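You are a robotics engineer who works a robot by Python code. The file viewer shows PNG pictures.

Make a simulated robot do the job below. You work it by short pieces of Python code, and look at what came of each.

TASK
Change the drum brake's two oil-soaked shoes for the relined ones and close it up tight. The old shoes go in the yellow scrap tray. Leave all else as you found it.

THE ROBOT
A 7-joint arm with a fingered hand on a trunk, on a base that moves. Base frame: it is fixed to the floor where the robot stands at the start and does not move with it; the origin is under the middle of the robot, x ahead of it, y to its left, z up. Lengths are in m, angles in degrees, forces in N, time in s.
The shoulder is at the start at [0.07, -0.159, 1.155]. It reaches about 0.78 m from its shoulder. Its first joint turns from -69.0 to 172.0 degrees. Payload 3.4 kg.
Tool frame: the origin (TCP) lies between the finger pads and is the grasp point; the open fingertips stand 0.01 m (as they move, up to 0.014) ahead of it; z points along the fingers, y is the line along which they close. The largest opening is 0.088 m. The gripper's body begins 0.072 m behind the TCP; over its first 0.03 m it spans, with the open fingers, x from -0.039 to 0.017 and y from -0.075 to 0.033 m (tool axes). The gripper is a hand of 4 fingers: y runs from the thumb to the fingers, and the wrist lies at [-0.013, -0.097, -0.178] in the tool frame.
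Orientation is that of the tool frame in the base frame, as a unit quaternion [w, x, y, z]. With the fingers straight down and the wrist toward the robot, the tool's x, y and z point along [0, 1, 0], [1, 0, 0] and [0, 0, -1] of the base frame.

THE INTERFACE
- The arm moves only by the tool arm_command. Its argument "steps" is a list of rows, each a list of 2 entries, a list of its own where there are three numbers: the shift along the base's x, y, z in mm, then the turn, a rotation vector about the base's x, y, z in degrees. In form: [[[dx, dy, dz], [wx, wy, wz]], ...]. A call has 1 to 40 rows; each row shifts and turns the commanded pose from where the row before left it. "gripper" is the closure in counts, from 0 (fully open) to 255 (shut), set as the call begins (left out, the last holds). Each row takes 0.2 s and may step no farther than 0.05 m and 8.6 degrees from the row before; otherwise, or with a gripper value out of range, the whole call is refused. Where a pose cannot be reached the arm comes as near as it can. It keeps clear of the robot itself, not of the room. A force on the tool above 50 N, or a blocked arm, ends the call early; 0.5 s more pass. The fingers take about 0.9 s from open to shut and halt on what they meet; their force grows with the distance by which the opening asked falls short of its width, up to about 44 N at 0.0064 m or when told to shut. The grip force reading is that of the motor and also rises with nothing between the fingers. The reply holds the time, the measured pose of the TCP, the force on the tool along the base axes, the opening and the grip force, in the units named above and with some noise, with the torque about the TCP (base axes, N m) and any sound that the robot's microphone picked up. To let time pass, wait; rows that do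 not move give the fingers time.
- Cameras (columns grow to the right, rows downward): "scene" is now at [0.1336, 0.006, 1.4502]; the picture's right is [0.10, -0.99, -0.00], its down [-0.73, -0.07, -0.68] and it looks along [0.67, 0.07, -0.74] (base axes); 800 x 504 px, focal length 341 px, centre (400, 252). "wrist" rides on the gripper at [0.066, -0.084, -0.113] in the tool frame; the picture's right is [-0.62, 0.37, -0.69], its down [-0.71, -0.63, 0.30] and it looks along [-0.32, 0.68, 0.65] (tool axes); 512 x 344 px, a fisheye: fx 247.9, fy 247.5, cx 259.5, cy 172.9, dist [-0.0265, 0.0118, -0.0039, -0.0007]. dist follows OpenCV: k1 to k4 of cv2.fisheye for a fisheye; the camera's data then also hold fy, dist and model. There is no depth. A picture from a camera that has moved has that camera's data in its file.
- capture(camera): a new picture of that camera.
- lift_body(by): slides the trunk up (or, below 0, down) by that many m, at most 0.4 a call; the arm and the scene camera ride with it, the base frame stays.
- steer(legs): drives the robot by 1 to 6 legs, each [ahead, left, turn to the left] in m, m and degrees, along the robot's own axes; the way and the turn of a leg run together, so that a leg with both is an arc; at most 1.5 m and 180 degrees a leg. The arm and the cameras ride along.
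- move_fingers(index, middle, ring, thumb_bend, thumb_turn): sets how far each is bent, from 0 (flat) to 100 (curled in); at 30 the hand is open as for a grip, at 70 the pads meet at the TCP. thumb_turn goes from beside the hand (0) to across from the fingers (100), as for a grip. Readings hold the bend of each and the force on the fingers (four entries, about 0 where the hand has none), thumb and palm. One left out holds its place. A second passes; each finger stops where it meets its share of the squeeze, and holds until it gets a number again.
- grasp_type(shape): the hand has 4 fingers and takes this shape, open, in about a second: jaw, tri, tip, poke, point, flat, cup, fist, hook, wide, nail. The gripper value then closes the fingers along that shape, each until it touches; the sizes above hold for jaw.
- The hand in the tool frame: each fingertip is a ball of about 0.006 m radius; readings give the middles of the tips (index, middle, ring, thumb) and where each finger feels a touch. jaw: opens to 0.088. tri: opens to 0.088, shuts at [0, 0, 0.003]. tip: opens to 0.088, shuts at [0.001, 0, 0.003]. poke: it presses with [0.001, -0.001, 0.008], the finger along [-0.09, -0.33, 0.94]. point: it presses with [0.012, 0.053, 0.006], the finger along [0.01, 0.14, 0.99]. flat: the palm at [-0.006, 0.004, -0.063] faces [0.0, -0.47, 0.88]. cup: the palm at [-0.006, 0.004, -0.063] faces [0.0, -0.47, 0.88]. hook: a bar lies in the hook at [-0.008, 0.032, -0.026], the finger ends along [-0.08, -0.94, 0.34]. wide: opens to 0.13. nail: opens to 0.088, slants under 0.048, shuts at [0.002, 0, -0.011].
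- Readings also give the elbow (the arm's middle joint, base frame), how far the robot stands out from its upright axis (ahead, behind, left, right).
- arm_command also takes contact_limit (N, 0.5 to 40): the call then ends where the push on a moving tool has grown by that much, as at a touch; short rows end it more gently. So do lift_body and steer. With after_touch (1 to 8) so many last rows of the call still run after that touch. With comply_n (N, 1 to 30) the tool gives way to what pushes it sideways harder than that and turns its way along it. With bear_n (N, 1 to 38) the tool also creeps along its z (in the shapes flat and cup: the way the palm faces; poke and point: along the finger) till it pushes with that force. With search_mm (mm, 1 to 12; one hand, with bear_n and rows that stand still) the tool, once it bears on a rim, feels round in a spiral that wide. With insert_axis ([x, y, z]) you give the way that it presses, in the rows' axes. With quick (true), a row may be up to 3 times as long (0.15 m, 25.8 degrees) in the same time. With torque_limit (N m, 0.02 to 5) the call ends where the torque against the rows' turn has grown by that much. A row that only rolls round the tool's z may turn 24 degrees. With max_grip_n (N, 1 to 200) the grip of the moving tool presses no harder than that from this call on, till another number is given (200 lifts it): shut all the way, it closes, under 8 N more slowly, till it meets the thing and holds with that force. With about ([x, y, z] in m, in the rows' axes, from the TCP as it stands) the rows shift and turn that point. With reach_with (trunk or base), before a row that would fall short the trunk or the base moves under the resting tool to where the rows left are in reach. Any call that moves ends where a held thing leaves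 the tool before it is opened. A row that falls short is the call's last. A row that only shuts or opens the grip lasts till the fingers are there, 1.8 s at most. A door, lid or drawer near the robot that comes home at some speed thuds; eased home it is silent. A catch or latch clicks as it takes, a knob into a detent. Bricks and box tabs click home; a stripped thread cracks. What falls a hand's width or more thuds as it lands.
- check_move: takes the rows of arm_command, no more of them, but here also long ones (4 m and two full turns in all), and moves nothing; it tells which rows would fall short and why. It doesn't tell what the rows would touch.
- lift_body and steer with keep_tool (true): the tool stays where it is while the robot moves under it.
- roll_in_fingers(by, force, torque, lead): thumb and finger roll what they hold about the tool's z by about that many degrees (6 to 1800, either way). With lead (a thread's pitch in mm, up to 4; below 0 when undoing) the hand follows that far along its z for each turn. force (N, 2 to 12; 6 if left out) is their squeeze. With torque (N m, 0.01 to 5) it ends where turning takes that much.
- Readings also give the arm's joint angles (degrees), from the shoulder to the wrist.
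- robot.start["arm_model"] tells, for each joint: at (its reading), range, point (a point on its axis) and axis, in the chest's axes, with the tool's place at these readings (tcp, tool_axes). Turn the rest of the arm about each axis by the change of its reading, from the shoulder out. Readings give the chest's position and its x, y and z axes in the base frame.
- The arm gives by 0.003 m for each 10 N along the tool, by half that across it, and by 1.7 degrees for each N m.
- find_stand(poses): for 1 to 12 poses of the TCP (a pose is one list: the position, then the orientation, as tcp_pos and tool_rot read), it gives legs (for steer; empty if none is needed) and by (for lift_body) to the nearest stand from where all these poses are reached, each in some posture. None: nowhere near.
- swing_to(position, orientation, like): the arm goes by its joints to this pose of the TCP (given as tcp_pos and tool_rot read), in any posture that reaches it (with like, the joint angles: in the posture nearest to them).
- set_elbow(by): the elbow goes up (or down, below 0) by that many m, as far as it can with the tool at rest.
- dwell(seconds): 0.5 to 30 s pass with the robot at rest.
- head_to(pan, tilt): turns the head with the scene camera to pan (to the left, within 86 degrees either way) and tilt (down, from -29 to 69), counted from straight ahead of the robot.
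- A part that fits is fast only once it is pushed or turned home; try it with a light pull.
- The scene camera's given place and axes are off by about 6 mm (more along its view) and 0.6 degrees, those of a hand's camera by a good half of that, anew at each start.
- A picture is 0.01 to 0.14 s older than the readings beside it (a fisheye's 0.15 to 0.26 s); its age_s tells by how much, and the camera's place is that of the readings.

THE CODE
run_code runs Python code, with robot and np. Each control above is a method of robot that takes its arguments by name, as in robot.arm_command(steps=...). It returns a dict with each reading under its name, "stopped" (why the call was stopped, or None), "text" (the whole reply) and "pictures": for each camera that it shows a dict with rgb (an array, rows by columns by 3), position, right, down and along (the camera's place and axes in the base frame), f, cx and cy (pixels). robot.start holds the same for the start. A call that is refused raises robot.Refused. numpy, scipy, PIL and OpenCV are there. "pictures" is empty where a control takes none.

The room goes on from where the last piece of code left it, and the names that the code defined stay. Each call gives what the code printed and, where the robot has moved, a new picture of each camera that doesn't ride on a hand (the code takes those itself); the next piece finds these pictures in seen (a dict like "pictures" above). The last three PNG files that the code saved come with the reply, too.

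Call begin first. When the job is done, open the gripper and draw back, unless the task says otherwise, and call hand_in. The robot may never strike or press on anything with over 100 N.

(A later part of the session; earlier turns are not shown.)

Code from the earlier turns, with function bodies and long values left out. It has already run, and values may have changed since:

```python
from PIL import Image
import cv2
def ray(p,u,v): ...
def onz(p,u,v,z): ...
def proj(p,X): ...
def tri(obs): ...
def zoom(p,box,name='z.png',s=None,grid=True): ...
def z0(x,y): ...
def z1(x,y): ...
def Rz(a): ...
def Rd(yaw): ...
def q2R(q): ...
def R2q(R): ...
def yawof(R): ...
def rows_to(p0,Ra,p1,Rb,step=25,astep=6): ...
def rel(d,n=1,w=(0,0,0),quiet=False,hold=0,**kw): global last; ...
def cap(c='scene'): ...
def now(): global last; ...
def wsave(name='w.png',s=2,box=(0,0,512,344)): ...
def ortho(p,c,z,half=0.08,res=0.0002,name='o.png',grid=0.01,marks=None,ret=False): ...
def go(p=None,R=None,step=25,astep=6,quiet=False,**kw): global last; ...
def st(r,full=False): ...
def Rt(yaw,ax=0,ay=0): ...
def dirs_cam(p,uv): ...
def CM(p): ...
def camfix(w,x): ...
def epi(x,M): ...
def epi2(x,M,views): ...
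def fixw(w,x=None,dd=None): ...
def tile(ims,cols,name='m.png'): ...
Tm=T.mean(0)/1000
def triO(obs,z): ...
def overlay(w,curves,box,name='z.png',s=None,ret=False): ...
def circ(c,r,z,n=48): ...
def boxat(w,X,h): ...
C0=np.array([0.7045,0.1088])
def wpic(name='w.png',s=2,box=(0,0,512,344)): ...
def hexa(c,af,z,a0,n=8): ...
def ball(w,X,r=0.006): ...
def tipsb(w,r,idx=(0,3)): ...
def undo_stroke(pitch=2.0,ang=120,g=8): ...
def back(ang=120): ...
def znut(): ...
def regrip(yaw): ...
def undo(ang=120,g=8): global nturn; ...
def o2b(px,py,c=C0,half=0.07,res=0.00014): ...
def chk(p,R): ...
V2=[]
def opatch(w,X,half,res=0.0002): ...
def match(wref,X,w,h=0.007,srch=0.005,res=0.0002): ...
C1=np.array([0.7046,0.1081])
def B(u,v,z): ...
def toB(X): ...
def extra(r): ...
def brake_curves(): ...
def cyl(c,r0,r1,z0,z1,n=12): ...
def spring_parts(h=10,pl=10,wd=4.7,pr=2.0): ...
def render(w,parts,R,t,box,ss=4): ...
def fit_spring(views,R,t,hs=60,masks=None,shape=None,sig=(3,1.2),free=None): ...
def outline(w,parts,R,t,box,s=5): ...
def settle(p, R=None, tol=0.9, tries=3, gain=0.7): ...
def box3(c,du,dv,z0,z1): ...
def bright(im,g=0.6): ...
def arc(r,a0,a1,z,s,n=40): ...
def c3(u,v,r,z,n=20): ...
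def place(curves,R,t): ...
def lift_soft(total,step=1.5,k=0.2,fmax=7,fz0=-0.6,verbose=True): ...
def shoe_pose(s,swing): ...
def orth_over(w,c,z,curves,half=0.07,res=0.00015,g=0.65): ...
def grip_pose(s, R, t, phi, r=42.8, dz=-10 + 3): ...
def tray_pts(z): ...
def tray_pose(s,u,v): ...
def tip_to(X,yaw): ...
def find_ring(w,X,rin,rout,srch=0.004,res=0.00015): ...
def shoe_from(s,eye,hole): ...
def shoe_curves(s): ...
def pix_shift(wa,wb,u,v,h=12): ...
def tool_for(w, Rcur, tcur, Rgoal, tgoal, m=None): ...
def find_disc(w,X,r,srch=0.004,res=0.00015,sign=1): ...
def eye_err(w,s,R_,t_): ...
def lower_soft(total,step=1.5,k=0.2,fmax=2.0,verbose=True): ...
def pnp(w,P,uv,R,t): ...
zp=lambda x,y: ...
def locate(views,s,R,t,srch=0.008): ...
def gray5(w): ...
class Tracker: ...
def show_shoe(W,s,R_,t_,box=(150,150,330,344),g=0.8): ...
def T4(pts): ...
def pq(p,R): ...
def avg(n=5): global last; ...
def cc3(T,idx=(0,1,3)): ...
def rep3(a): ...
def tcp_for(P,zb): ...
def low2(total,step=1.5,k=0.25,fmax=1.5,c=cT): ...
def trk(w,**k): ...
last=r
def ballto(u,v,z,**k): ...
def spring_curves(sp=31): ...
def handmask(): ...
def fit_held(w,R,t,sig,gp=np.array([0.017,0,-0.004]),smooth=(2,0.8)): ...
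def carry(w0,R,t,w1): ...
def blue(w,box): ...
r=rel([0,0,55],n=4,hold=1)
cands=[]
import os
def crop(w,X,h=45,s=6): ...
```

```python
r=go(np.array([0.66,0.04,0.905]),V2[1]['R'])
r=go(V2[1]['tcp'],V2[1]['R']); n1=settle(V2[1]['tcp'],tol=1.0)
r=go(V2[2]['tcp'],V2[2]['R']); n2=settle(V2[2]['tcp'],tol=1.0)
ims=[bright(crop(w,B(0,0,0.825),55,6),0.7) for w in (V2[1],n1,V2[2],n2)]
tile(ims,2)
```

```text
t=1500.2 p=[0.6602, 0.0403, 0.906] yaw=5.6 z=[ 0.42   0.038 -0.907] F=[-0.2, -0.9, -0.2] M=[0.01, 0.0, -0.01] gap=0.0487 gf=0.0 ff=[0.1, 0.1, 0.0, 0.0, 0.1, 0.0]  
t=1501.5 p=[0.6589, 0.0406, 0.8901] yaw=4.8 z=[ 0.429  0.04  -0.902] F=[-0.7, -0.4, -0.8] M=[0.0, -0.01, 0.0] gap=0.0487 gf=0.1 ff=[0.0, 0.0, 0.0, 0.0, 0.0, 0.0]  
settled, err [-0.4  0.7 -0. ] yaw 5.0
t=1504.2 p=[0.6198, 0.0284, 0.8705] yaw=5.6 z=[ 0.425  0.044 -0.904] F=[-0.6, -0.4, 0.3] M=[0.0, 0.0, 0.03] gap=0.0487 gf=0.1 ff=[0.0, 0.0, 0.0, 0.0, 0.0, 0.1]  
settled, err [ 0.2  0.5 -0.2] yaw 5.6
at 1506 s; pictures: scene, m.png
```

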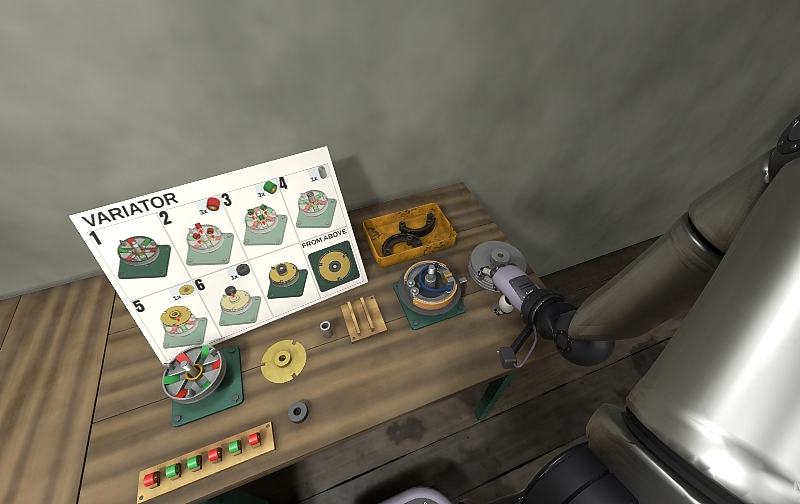

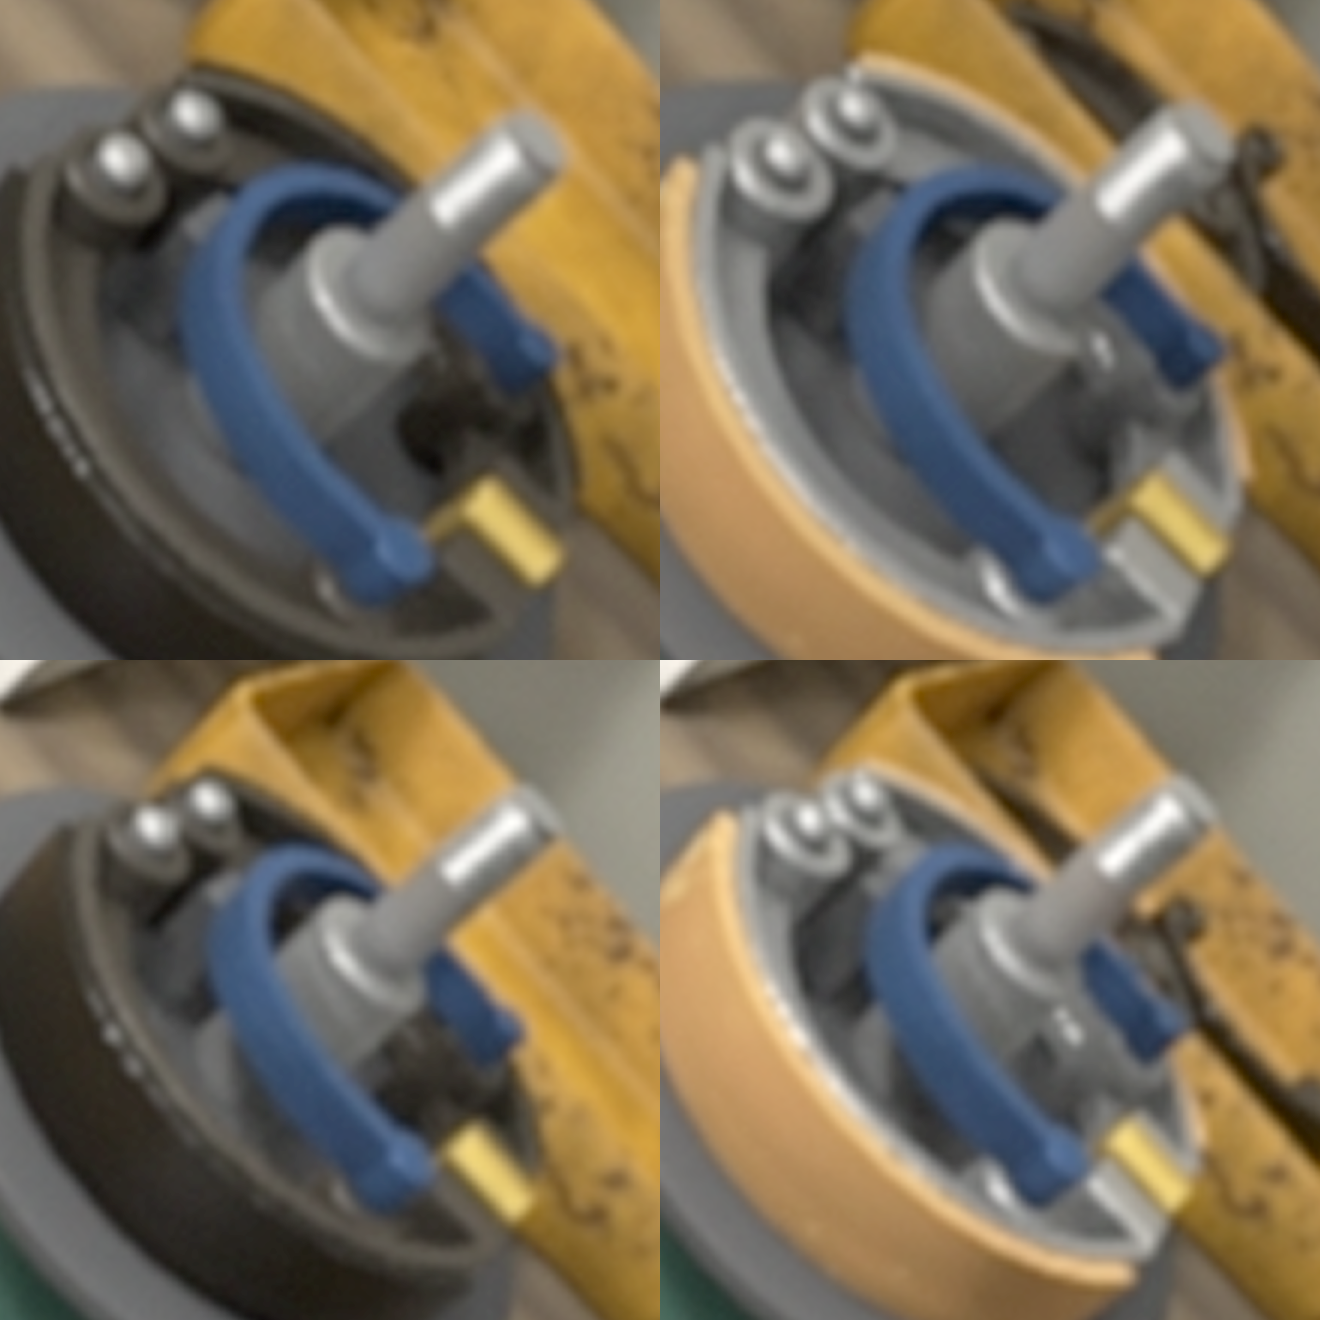

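```python
r=go(np.array([0.64,0.02,0.91]),Rd(20))
r=robot.grasp_type(shape='tri'); r=rel([0,0,0],hold=3,gripper=80); print(r['fingertips'])
chk(np.array([0.735,-0.066,0.8095]),60)
r=go(np.array([0.735,-0.066,0.90]),Rd(60))
d1=wpic('w.png')
r=go(np.array([0.735,-0.066,0.845]),Rd(60))
d2=wpic(None); print(r['joint angles'])
tile([ortho(w,(0.735,-0.066),0.8165,half=0.035,res=0.0001,name=None,ret=True) for w in (d1,d2)],2)
for w in (d1,d2): print(find_ring(w,[0.735,-0.066,0.8165],0.007,0.019,0.005),find_disc(w,[0.735,-0.066,0.8165],0.0065,0.005,sign=-1))
```

```text
t=1507.9 p=[0.6402, 0.0192, 0.9113] yaw=20.0 z=[ 0.003 -0.002 -1.   ] F=[0.2, -0.1, 0.4] M=[0.04, 0.01, 0.01] gap=0.0487 gf=0.1 ff=[0.1, 0.0, 0.0, 0.0, 0.0, 0.0]  
t=1510.4 p=[0.6402, 0.0194, 0.9113] yaw=20.0 z=[ 0.003 -0.002 -1.   ] F=[0.02, -0.12, 0.13] M=[-0.04, 0.01, 0.0] gap=0.0606 gf=0.1 ff=[0.0, 0.0, 0.0, 0.0, 0.0, 0.1]  
[[0.0059, 0.0363, 0.0036], [-0.0075, 0.035, 0.0029], [-0.0215, -0.0063, -0.047], [0.0001, -0.0369, 0.0026]]
[ 0.735  -0.066   0.8095] every row is in reach
t=1513.5 p=[0.7347, -0.0665, 0.8989] yaw=60.0 z=[-0.003 -0.005 -1.   ] F=[-0.2, 0.1, 0.0] M=[-0.01, 0.04, 0.0] gap=0.0606 gf=0.0 ff=[0.0, 0.1, 0.0, 0.0, 0.0, 0.0]  
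t=1516.3 p=[0.7341, -0.0654, 0.8437] yaw=60.0 z=[ 0.005 -0.005 -1.   ] F=[-0.2, -0.7, -0.8] M=[-0.01, -0.04, 0.01] gap=0.0606 gf=0.1 ff=[0.1, 0.0, 0.0, 0.1, 0.0, 0.0]  
[117.0, 31.4, -29.7, 65.3, -123.1, 66.7, 52.4]
(array([ 0.7307, -0.0655,  0.8165]), 0.7131949067115784) (array([ 0.731 , -0.065 ,  0.8165]), 0.9552504420280457)
(array([ 0.7304, -0.0647,  0.8165]), 0.6622223258018494) (array([ 0.7309, -0.0644,  0.8165]), 0.9274657964706421)
at 1517 s; pictures: scene, w.png, m.png
```

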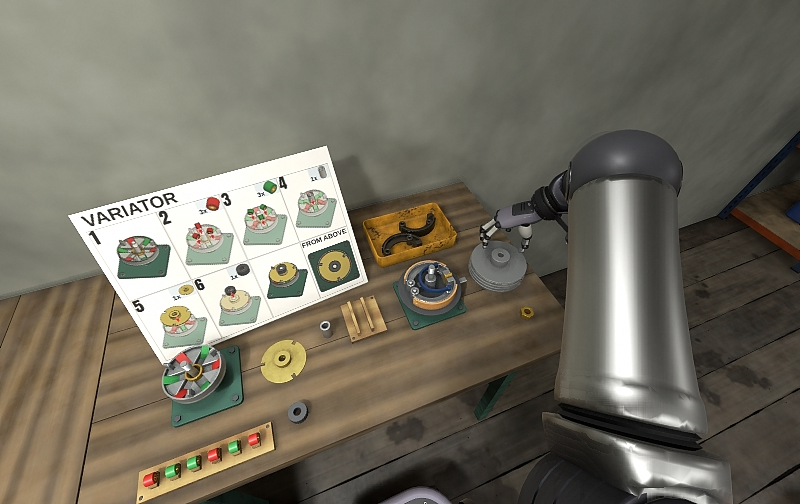

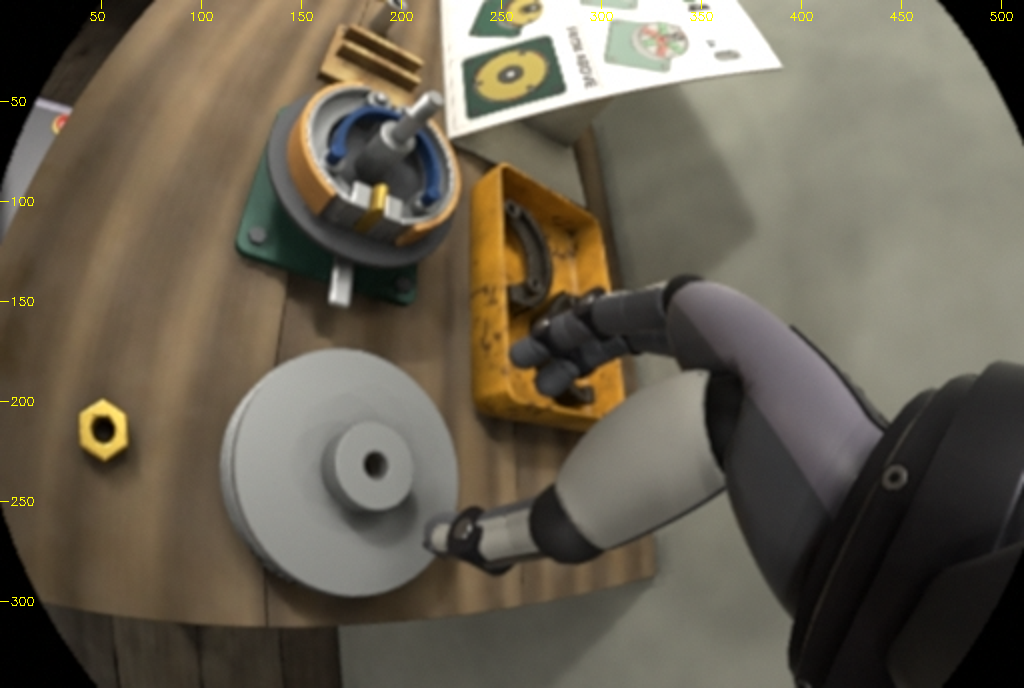

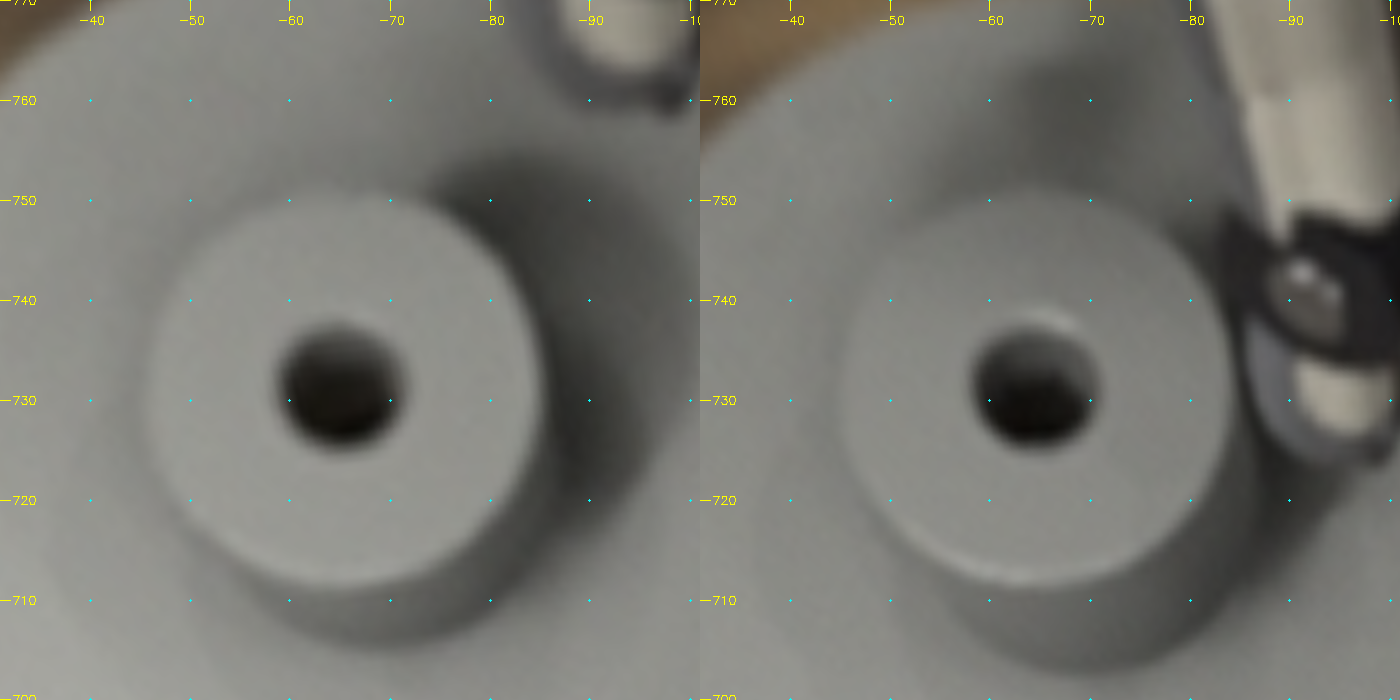

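```python
pg=np.array([0.7311,-0.0648,0.8095])
r=go(pg+[0,0,0.012],Rd(60),step=8)
r=go(pg,Rd(60),step=4,contact_limit=3)
wpre=settle(pg,tol=0.7)
r=rel([0,0,0],hold=8,gripper=255,max_grip_n=18)
a=avg(3); X,c=rep3(a)
wg=wpic(None)
r=rel([0,0,9],n=5,hold=3)
a=avg(3); X,c=rep3(a)
wl=wpic(None)
tile([np.array(Image.fromarray(w['rgb']).crop((110,120,340,344)).resize((690,672),Image.BICUBIC)) for w in (wg,wl)],2)
```

```text
t=1518.5 p=[0.7309, -0.0653, 0.8227] yaw=60.0 z=[-0.002  0.007 -1.   ] F=[-0.3, 0.1, -0.5] M=[0.03, 0.01, -0.07] gap=0.0606 gf=0.0 ff=[0.0, 0.0, 0.1, 0.1, 0.0, 0.0]  
t=1520.3 p=[0.7307, -0.0631, 0.8101] yaw=60.0 z=[ 0.001 -0.002 -1.   ] F=[-0.8, -0.1, 0.5] M=[0.01, -0.01, 0.01] gap=0.0606 gf=0.0 ff=[0.0, 0.1, 0.0, 0.0, 0.0, 0.0]  
settled, err [ 0.2 -0.2  0.5] yaw 60.0
t=1526.4 p=[0.7308, -0.0644, 0.8102] yaw=60.0 z=[ 0.001 -0.002 -1.   ] F=[-0.05, 0.42, 0.11] M=[-0.01, -0.04, -0.01] gap=0.0331 gf=12.8 ff=[5.7, 6.2, 0.0, 0.0, 11.1, 0.0]  touch: [[0.0066, 0.0182, 0.0039], [-0.0054, 0.0194, 0.0023], -, [-0.0004, -0.0202, 0.0019]]
tcp [ 0.7308 -0.0644  0.8102] tips [[7.3, 21.7, 3.0], [-6.6, 22.3, 3.0], [1.0, -23.9, 2.9]] c [-0.6 -0.4] r 17.5 X [ 0.7311 -0.0651  0.8072] F [-0.49  0.72 -0.1 ] ff [ 5.8  6.2  0.   0.  11.   0. ] touch [[0.0056, 0.0184, 0.0035], [-0.0061, 0.0197, 0.0032], None, [-0.0009, -0.0203, 0.0011]]
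t=1530.1 p=[0.7301, -0.0656, 0.8182] yaw=60.0 z=[-0.001 -0.002 -1.   ] F=[0.18, -0.15, -3.49] M=[0.02, 0.0, 0.02] gap=0.031 gf=18.0 ff=[7.0, 8.3, 0.0, 0.0, 15.3, 0.1]  touch: [[0.0057, 0.0171, 0.0029], [-0.0081, 0.0174, 0.0023], -, [-0.0001, -0.0203, 0.0016]]
tcp [ 0.7306 -0.0656  0.8181] tips [[7.5, 19.6, 2.9], [-7.9, 22.1, 2.8], [0.7, -23.9, 2.7]] c [-3.7 -0.9] r 17.4 X [ 0.7334 -0.0682  0.8151] F [ 0.2  -0.17 -3.72] ff [ 7.2  8.7  0.   0.1 15.5  0. ] touch [[0.0058, 0.0189, 0.0029], [-0.0059, 0.0188, 0.0031], None, [-0.0007, -0.0196, 0.0026]]
at 1532 s; pictures: scene, m.png
```

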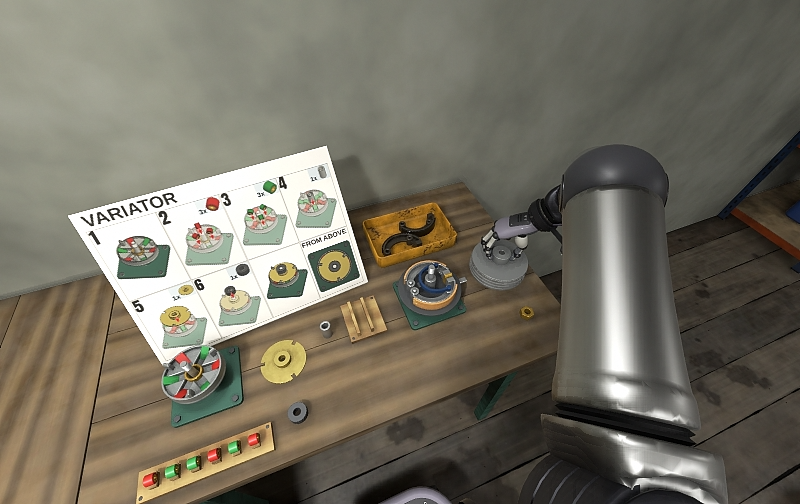

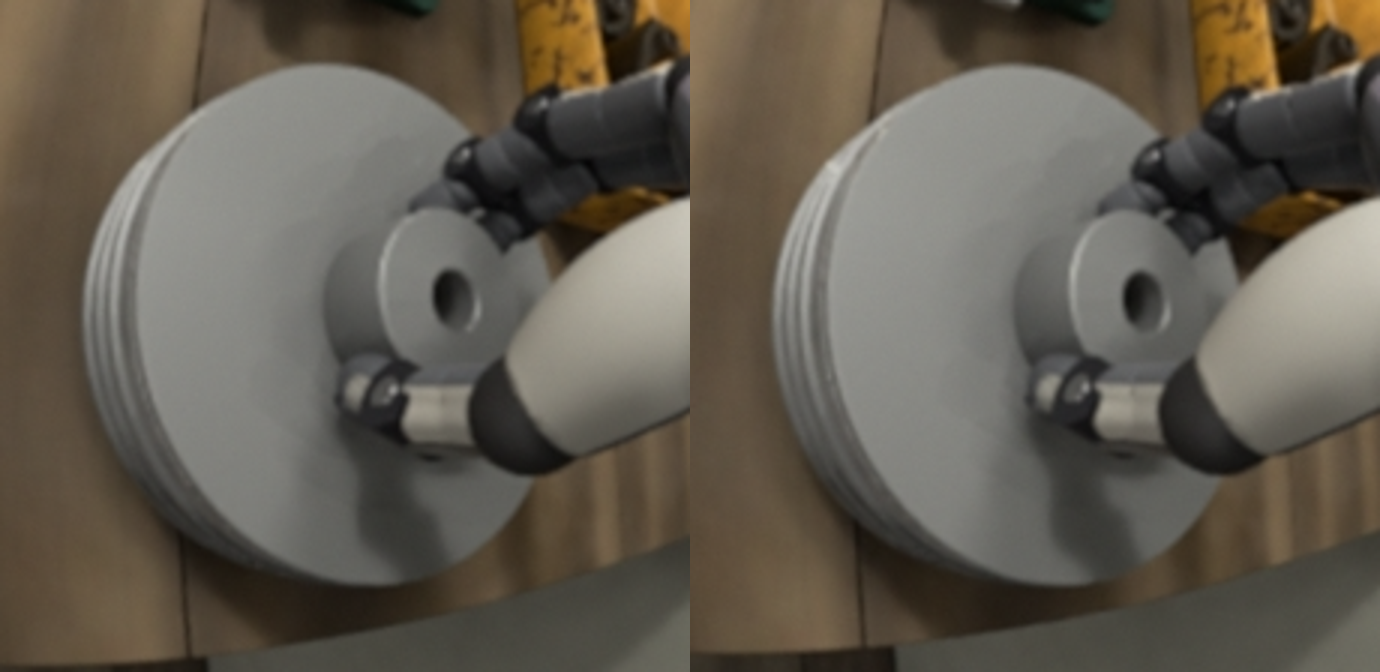

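```python
def mid(w): return 0.55*w['tcp']+0.45*(np.array(w['raw']['position'])-w['R']@Tm)
def bore(w):
    m=mid(w); X,q=find_disc(w,[m[0],m[1],m[2]+0.0064],0.0065,0.004,sign=-1); print('bore in tool',(w['R'].T@(X-m)*1000).round(1),round(q,2),'at',X.round(4)); return X-m
bore(wpre);bore(wg);bore(wl)
r=rel([0,0,122],n=9,hold=1)
tgt=np.array([C1[0],C1[1]-0.0005])
r=go(np.array([*tgt,0.94]),Rd(60),step=12)
w=wpic('w.png'); bore(w); print(last['finger forces'],last['finger_gap'])
print(find_disc(w,[*C1[:2],0.872],0.0055,0.004))
```

```text
bore in tool [-0.8  0.3 -6.4] 0.88 at [ 0.7322 -0.065   0.8164]
bore in tool [-1.   0.2 -6.4] 0.87 at [ 0.7323 -0.0652  0.8161]
bore in tool [-1.6  0.1 -6.4] 0.86 at [ 0.7322 -0.0661  0.8241]
t=1534.4 p=[0.7314, -0.0647, 0.9401] yaw=60.0 z=[ 0.001 -0.002 -1.   ] F=[-1.0, -0.6, -4.3] M=[0.0, 0.01, -0.03] gap=0.0305 gf=18.3 ff=[7.5, 9.3, 0.0, 0.1, 15.6, 0.0]  touch: [[0.0062, 0.0167, 0.0028], [-0.0059, 0.0185, 0.0028], -, [-0.0002, -0.02, 0.0017]]
t=1538.5 p=[0.7056, 0.1082, 0.9401] yaw=60.0 z=[ 0.001 -0.002 -1.   ] F=[-0.2, -0.2, -3.5] M=[0.02, 0.02, -0.01] gap=0.0306 gf=18.2 ff=[7.3, 9.5, 0.0, 0.0, 15.7, 0.0]  touch: [[0.0068, 0.0183, 0.0039], [-0.0063, 0.0196, 0.0032], -, [0.0, -0.0194, 0.0018]]
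bore in tool [-0.8 -0.5 -6.4] 0.82 at [0.7058 0.1072 0.9468]
[7.9, 8.7, 0.1, 0.0, 15.1, 0.0] 0.0306
(array([0.7006, 0.1068, 0.872 ]), 0.22892509400844574)
at 1539 s; pictures: scene, w.png
```

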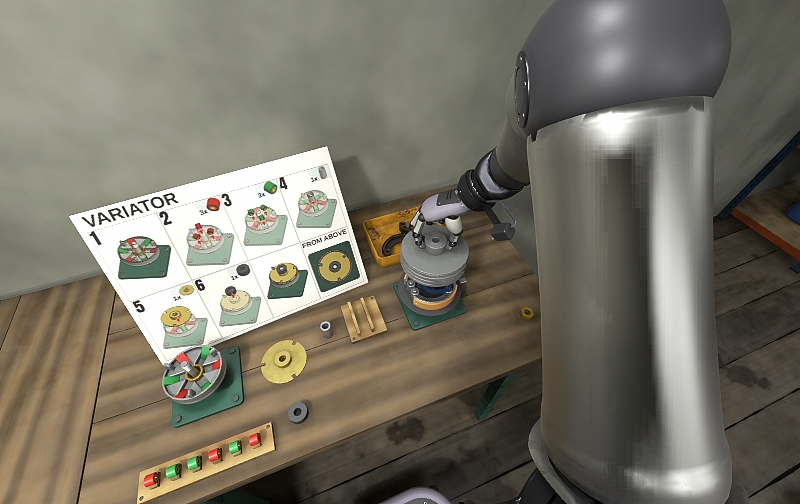

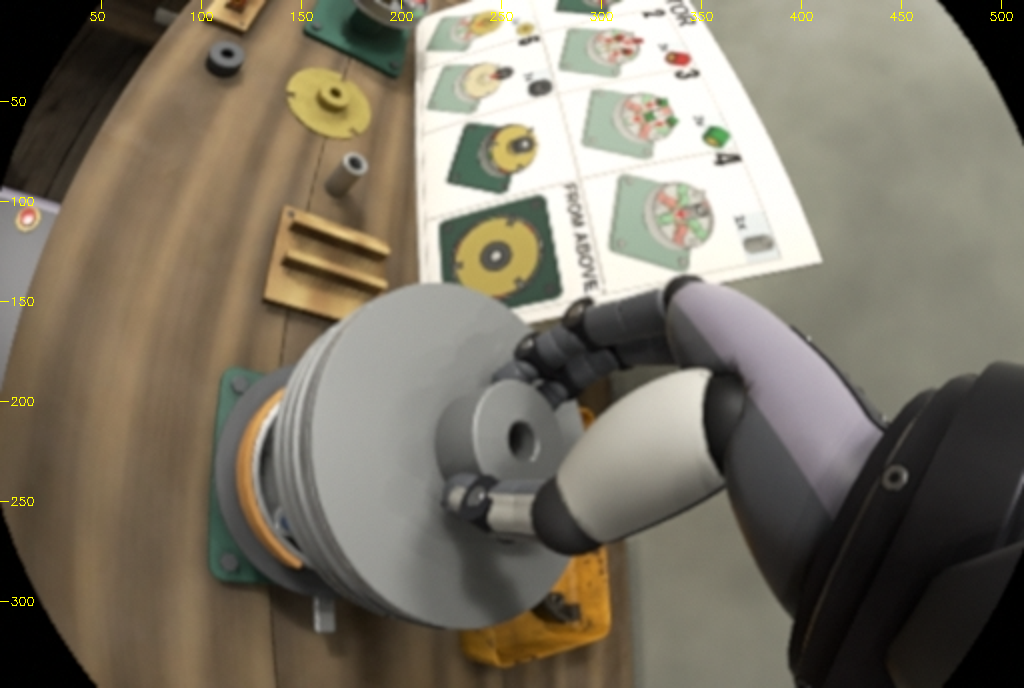

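```python
pT=np.array([0.7040,0.1081,0.898])
r=go(pT,Rd(60),step=7,contact_limit=4)
w=settle(pT,tol=0.7)
cD=np.array([-0.0007,-0.0002,0])
r=low2(18,step=1.5,fmax=-1.0,c=cD)
w=wpic('w.png'); bore(w)
```

```text
t=1541.7 p=[0.7039, 0.1075, 0.8993] yaw=60.0 z=[ 0.001 -0.002 -1.   ] F=[0.1, 0.0, -2.8] M=[-0.04, -0.01, -0.01] gap=0.0306 gf=18.1 ff=[7.8, 9.7, 0.0, 0.1, 15.7, 0.0]  touch: [[0.0063, 0.0175, 0.0035], [-0.0061, 0.019, 0.0031], -, [0.0006, -0.0198, 0.0015]]
settled, err [ 0.4 -0.1 -0.4] yaw 60.0
1.5 [705.6 107.  895.2] [-0.05  0.2  -3.42] [7.0, 9.8] 15.8  
3.0 [705.  107.7 895.1] [-0.27 -0.18 -3.42] [7.0, 9.6] 16.0  
4.5 [704.1 106.8 893.1] [-0.15  0.48 -3.81] [7.1, 9.7] 15.9  
6.0 [704.1 108.6 892. ] [ 0.08  0.01 -3.7 ] [7.0, 9.6] 15.9  
7.5 [705.2 107.4 891. ] [ 0.02  0.14 -3.77] [7.2, 10.0] 16.2  
9.0 [705.6 108.  889.9] [ 0.19  0.11 -2.08] [7.4, 10.3] 15.9  
10.5 [705.6 108.2 889.5] [ 0.68 -0.74  1.21] [8.5, 9.7] 16.7  
bore in tool [-2.2 -0.4 -6.4] 0.8 at [0.7067 0.1071 0.8953]
at 1555 s; pictures: scene, w.png
```

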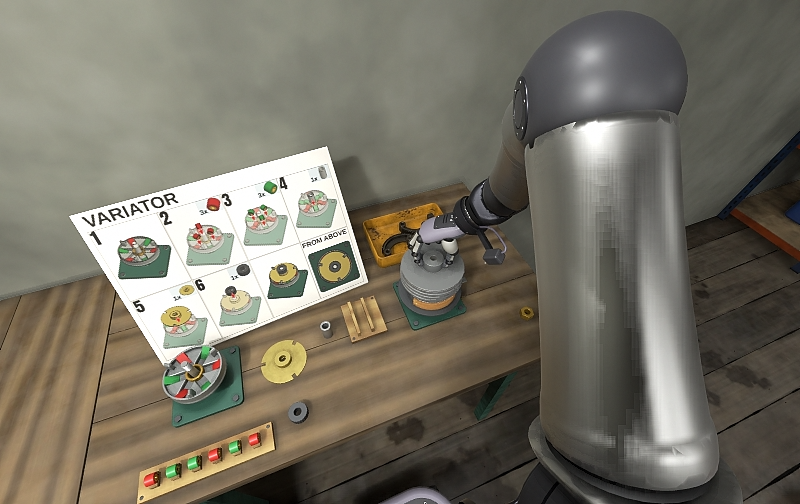

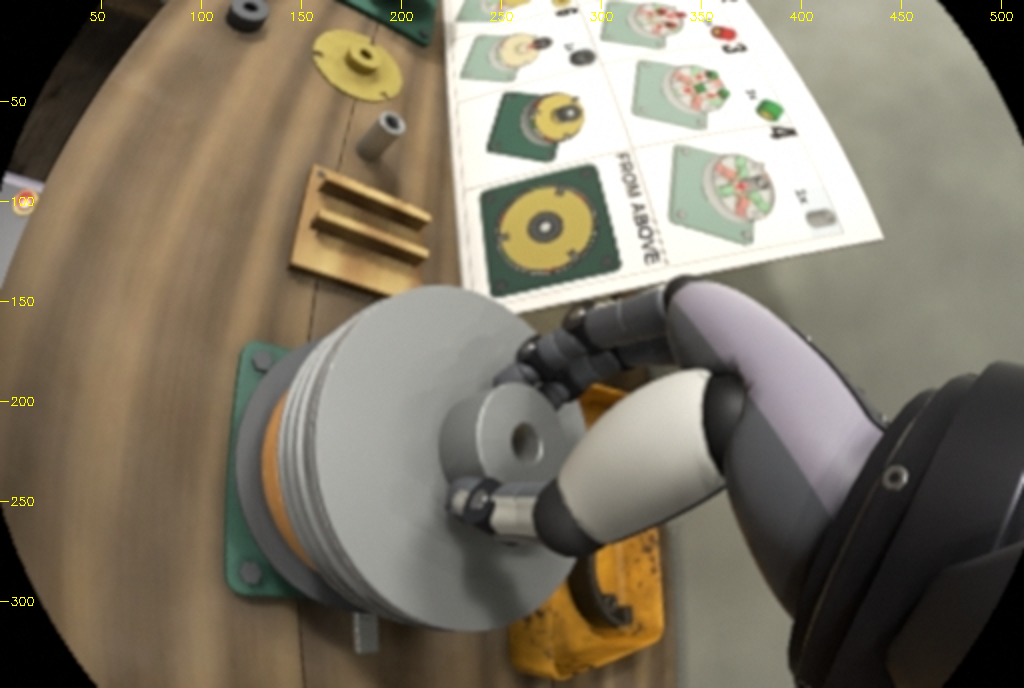

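```python
r=rel([0,0,3],hold=3)
r=rel([-1.4,-0.3,0],hold=3)
a=avg(2); print(a['p'],a['F'])
w=wpic(None); bore(w)
r=low2(9,step=1.0,fmax=-1.0,c=cD)
w=wpic(None); bore(w)
```

```text
t=1555.7 p=[0.7053, 0.1081, 0.8898] yaw=60.0 z=[-0.001 -0.002 -1.   ] F=[-0.15, 0.09, -3.61] M=[0.02, -0.01, -0.03] gap=0.0308 gf=18.1 ff=[8.4, 9.1, 0.0, 0.0, 15.7, 0.0]  touch: [[0.0049, 0.017, 0.0036], [-0.0077, 0.0191, 0.0032], -, [-0.0001, -0.02, 0.0023]]
t=1556.6 p=[0.7043, 0.108, 0.8903] yaw=60.0 z=[ 0.001 -0.002 -1.   ] F=[-0.16, 0.49, -3.81] M=[0.02, 0.06, -0.02] gap=0.0308 gf=17.9 ff=[8.3, 9.1, 0.0, 0.0, 15.7, 0.0]  touch: [[0.0048, 0.0182, 0.0033], [-0.0067, 0.0183, 0.0031], -, [0.0004, -0.02, 0.0018]]
[0.7043 0.108  0.8903] [-0.02 -0.23 -3.61]
bore in tool [-2.2  0.2 -6.4] 0.8 at [0.7061 0.1074 0.8963]
1.0 [704.8 107.5 890.3] [ 0.03  0.1  -3.65] [8.4, 8.7] 15.3  
2.0 [703.3 107.8 888. ] [-0.12  0.64 -3.09] [8.6, 9.2] 15.1  
3.0 [703.4 108.  887.6] [-0.33  0.84 -2.09] [8.4, 9.2] 15.3  
4.0 [703.4 107.8 887.5] [ 0.26  1.5  -0.64] [8.8, 9.5] 15.0  
bore in tool [-2.5  0.6 -6.4] 0.78 at [0.7051 0.1073 0.8941]
at 1564 s; pictures: scene
```

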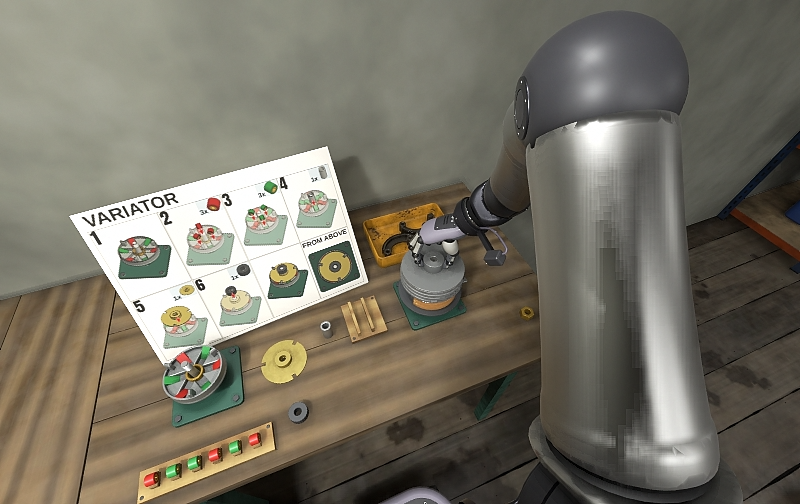

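```python
for k in range(3):
    r=rel([0,0.6,0],hold=3,quiet=True); print(r['tcp_pos'],r['mean force'])
    if r['mean force'][2]<-2.8 or r['mean force'][1]<0.3: break
r=low2(8,step=1.0,fmax=0.0,c=cD,k=0.35)
w=wpic(None); bore(w)
```

```text
[0.7021, 0.1079, 0.8876] [-0.46, 1.3, -0.92]
[0.7031, 0.1092, 0.8869] [-0.55, 0.9, -1.42]
[0.7024, 0.1095, 0.8857] [-0.62, 0.26, -2.51]
1.0 [704.2 109.8 886.3] [-0.43  0.12 -3.09] [7.6, 9.0] 15.6  
2.0 [702.7 108.7 884. ] [-0.13 -0.23 -3.68] [7.7, 8.8] 15.2  
3.0 [702.3 109.8 882.1] [-0.11  0.39 -3.56] [7.7, 8.8] 15.2  
4.0 [702.3 109.8 882.2] [-0.04 -0.34 -3.58] [7.6, 9.0] 15.3  
5.0 [703.3 108.1 881.8] [-0.22  0.2  -3.52] [7.8, 8.8] 15.1  
6.0 [703.4 108.8 880.1] [-0.8   0.19 -3.81] [7.6, 9.2] 15.7  
7.0 [703.4 108.8 880.1] [-1.16  0.51 -3.46] [7.6, 9.2] 15.7  
8.0 [703.3 108.4 877.9] [-0.44  0.04 -3.99] [7.6, 9.4] 15.5  
bore in tool [-1.9 -0.4 -6.4] 0.78 at [0.7039 0.1079 0.8843]
at 1576 s; pictures: scene
```

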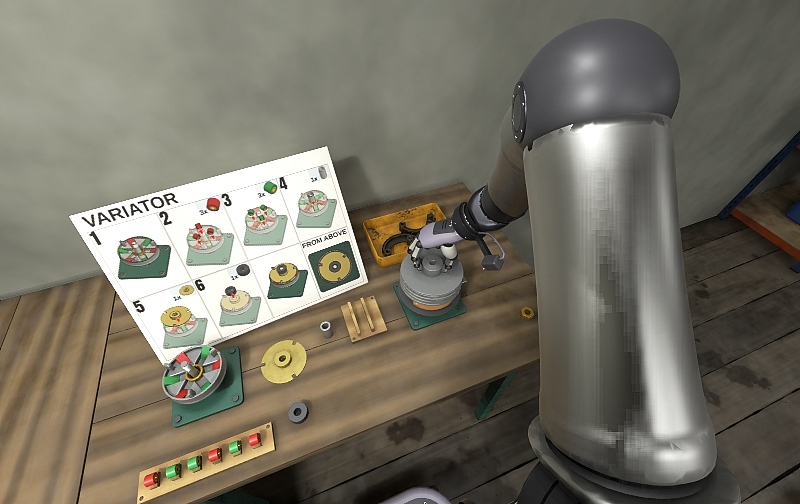

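```python
r=low2(30,step=1.5,fmax=1.0,c=cD,k=0.3)
w=wpic('w.png'); bore(w)
```

```text
1.5 [702.  109.4 875.9] [ 0.04 -0.33 -3.55] [7.5, 9.4] 15.5  
3.0 [703.3 110.1 875.1] [ 0.02 -0.1  -3.9 ] [7.5, 9.5] 15.6  
4.5 [702.9 108.  873.4] [-0.46  0.44 -3.63] [7.8, 9.6] 15.5  
6.0 [701.3 109.4 871.3] [ 0.25  0.01 -3.71] [7.2, 9.7] 15.7  
7.5 [703.6 109.8 869.6] [-0.21  0.12 -3.55] [7.3, 9.7] 15.7  
9.0 [702.7 111.2 868.9] [-0.24  0.08 -3.32] [7.2, 9.4] 15.9  
10.5 [702.6 108.9 867.3] [ 0.12  0.22 -3.55] [7.2, 9.6] 15.8  
12.0 [701.5 109.3 865.9] [-0.58  0.16 -2.89] [7.5, 9.7] 15.7  
13.5 [702.6 109.  864.1] [-0.3   0.05 -3.3 ] [7.3, 9.5] 15.9  
15.0 [701.5 110.6 863.3] [-0.06  0.25 -3.4 ] [7.4, 9.8] 15.8  
16.5 [701.6 109.4 861.4] [ 0.49 -0.31 -3.77] [7.1, 9.7] 15.6  
18.0 [702.4 109.7 860.2] [-0.06 -0.07 -3.35] [7.1, 9.7] 15.8  
19.5 [702.1 110.  859. ] [-0.32  0.07 -3.64] [7.3, 9.7] 15.8  
21.0 [702.1 108.9 855.6] [ 0.75 -0.16 -3.43] [7.0, 9.8] 15.6  
22.5 [702.6 109.3 856.4] [-0.14 -0.28 -3.31] [7.0, 9.8] 15.7  
24.0 [701.5 109.4 853.5] [-0.25 -0.04 -3.4 ] [7.2, 9.9] 15.6  
25.5 [701.6 109.7 853. ] [-0.63 -0.45 -2.25] [7.1, 10.0] 16.2  
27.0 [701.8 111.1 853.2] [-0.53 -0.66  1.  ] [7.1, 10.2] 16.8  
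28.5 [701.7 111.  853. ] [0.59 0.16 3.36] [7.6, 10.5] 16.2  
bore in tool [-5.5 -1.4 -6.4] 0.01 at [0.7049 0.107  0.8592]
at 1598 s; pictures: scene, w.png
```

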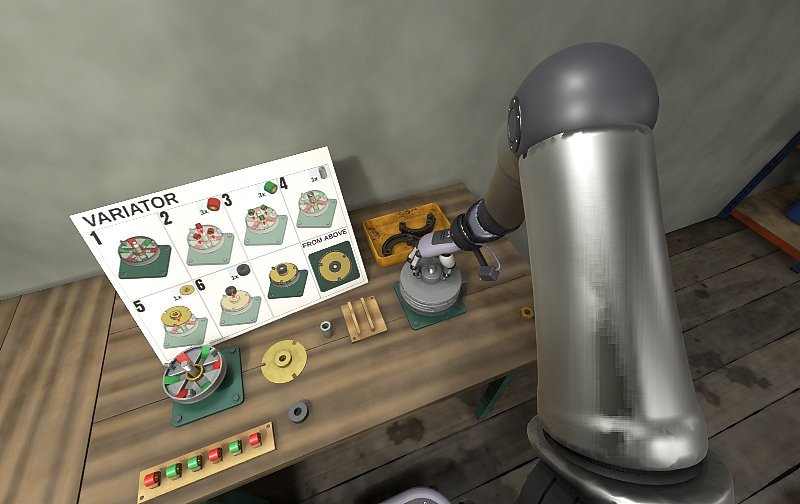

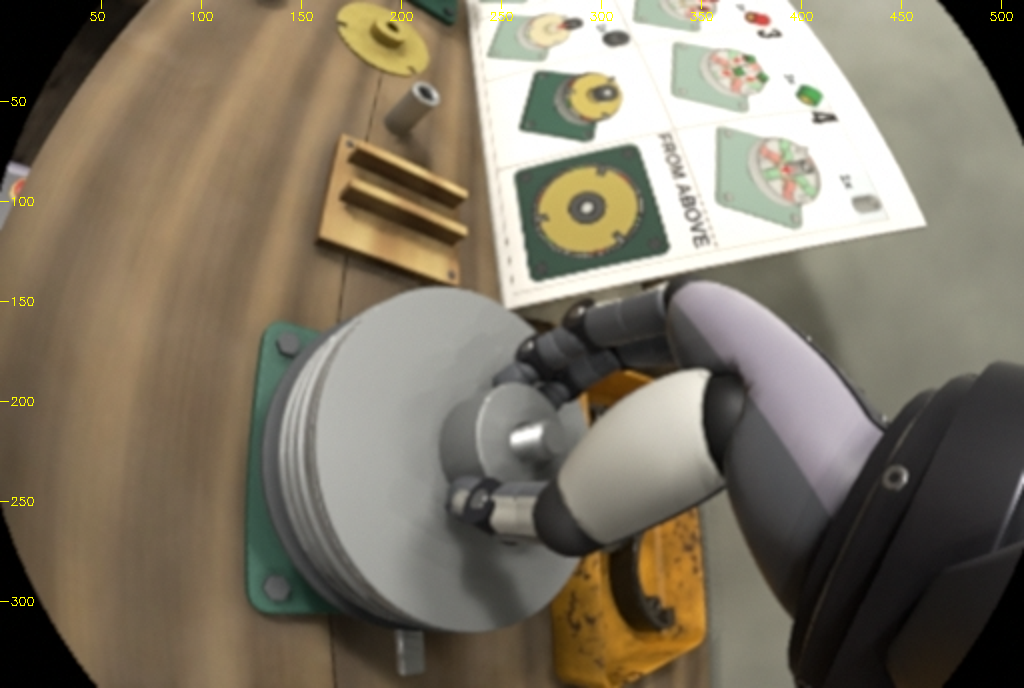

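```python
r=rel([0,0,1.5],hold=2)
r=rel([0,0,0],hold=5,gripper=80)
r=rel([0,0,50],n=5,hold=1)
w=wpic('w.png')
print(C0,C1)
overlay(w,[circ(C1,0.006,0.872,20),circ(C1,0.0195,0.860,40)],(160,180,280,290),'z.png',s=7)
```

```text
t=1598.8 p=[0.7011, 0.1114, 0.8532] yaw=59.9 z=[ 0.001 -0.004 -1.   ] F=[2.27, 0.26, 2.74] M=[0.0, 0.02, 0.03] gap=0.0306 gf=18.7 ff=[8.3, 12.5, 0.0, 0.0, 16.0, 0.0]  touch: [[0.0048, 0.0167, 0.003], [-0.0059, 0.0195, 0.0028], -, [-0.0001, -0.0199, 0.0019]]
t=1601.8 p=[0.7011, 0.1119, 0.8537] yaw=59.9 z=[-0.001 -0.004 -1.   ] F=[-0.27, 0.0, -0.38] M=[0.02, -0.02, 0.02] gap=0.0604 gf=0.0 ff=[0.0, 0.0, 0.0, 0.0, 0.1, 0.0]  
t=1603.3 p=[0.6995, 0.1085, 0.9017] yaw=59.9 z=[-0.001 -0.004 -1.   ] F=[-0.7, -0.3, -0.1] M=[0.0, 0.02, 0.03] gap=0.0604 gf=0.1 ff=[0.1, 0.0, 0.1, 0.0, 0.0, 0.1]  
[0.7045 0.1088] [0.7046 0.1081]
at 1604 s; pictures: scene, w.png, z.png
```

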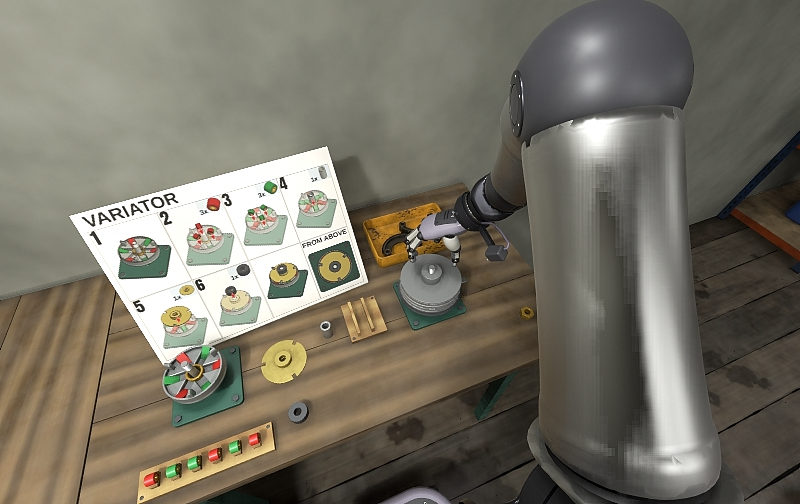

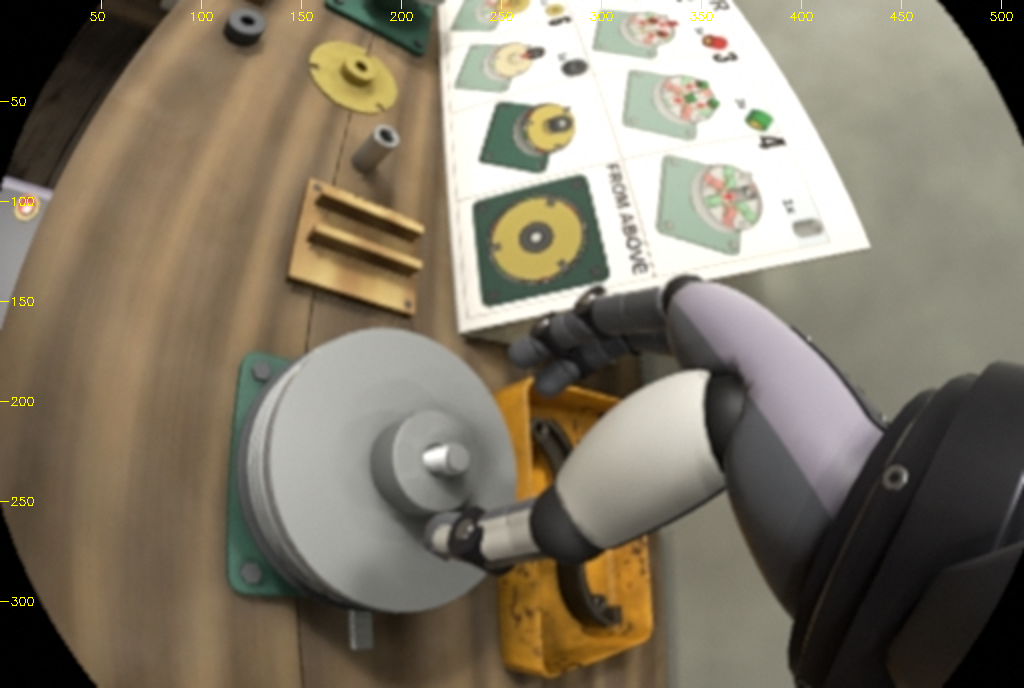

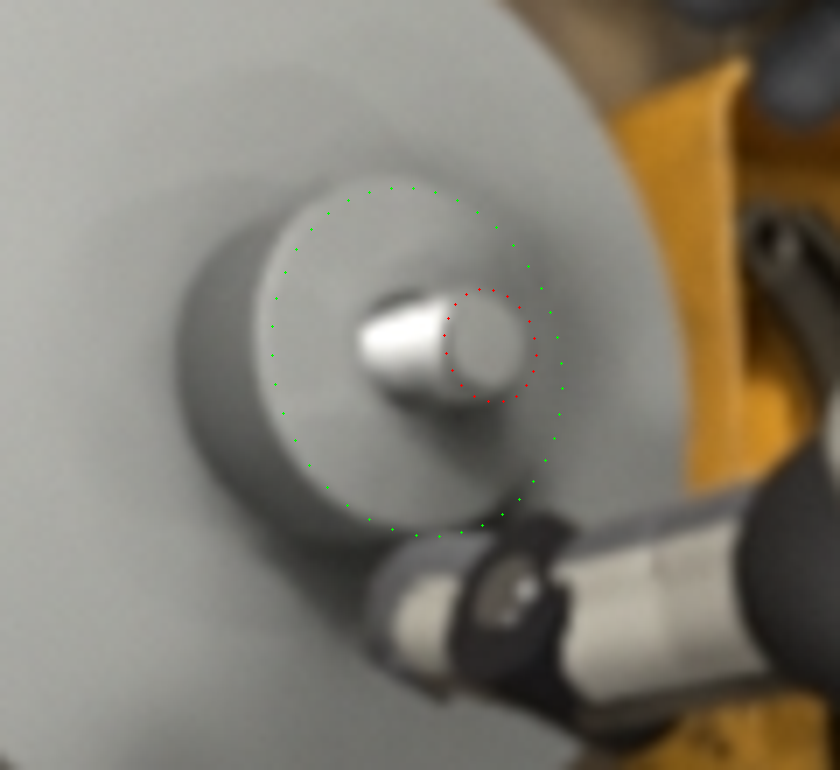

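```python
r=robot.grasp_type(shape='tip'); r=rel([0,0,0],hold=3,gripper=140)
for y in (165,45,20): chk(np.array([0.704,0.1084,0.872]),y)
r=go(np.array([0.61,-0.075,0.90]),Rd(80))
r=go(np.array([0.61,-0.075,0.83]),Rd(80))
n1=wpic('w.png')
r=go(np.array([0.61,-0.075,0.80]),Rd(80))
n2=wpic(None)
for w in (n1,n2): print(find_ring(w,[0.61,-0.075,0.7725],0.006,0.012,0.006))
tile([ortho(w,(0.61,-0.075),0.7725,half=0.025,res=0.00008,name=None,ret=True) for w in (n1,n2)],2)
```

```text
t=1606.8 p=[0.6996, 0.1087, 0.9016] yaw=59.9 z=[-0.001 -0.004 -1.   ] F=[0.07, 0.02, 0.03] M=[0.01, -0.04, 0.02] gap=0.0393 gf=0.0 ff=[0.0, 0.0, 0.1, 0.0, 0.1, 0.1]  
[0.704  0.1084 0.872 ] every row is in reach
[0.704  0.1084 0.872 ] every row is in reach
[0.704  0.1084 0.872 ] every row is in reach
t=1611.2 p=[0.6109, -0.0738, 0.8987] yaw=80.1 z=[ 0.001  0.008 -1.   ] F=[-0.5, 0.7, -0.3] M=[0.0, 0.0, -0.01] gap=0.0393 gf=0.0 ff=[0.0, 0.0, 0.0, 0.1, 0.0, 0.0]  
t=1612.8 p=[0.6105, -0.0726, 0.8317] yaw=80.1 z=[-0.004  0.002 -1.   ] F=[0.8, -0.8, -0.7] M=[-0.01, -0.05, 0.0] gap=0.0393 gf=0.0 ff=[0.1, 0.1, 0.0, 0.0, 0.0, 0.0]  
t=1614.7 p=[0.6116, -0.0761, 0.7993] yaw=80.1 z=[ 0.002 -0.    -1.   ] F=[-0.4, -0.2, -0.5] M=[0.01, -0.03, 0.02] gap=0.0393 gf=0.0 ff=[0.0, 0.0, 0.1, 0.0, 0.0, 0.0]  
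(array([ 0.6087, -0.0732,  0.7725]), 0.7464823722839355)
(array([ 0.6099, -0.0731,  0.7725]), 0.7059846520423889)
at 1615 s; pictures: scene, w.png, m.png
```

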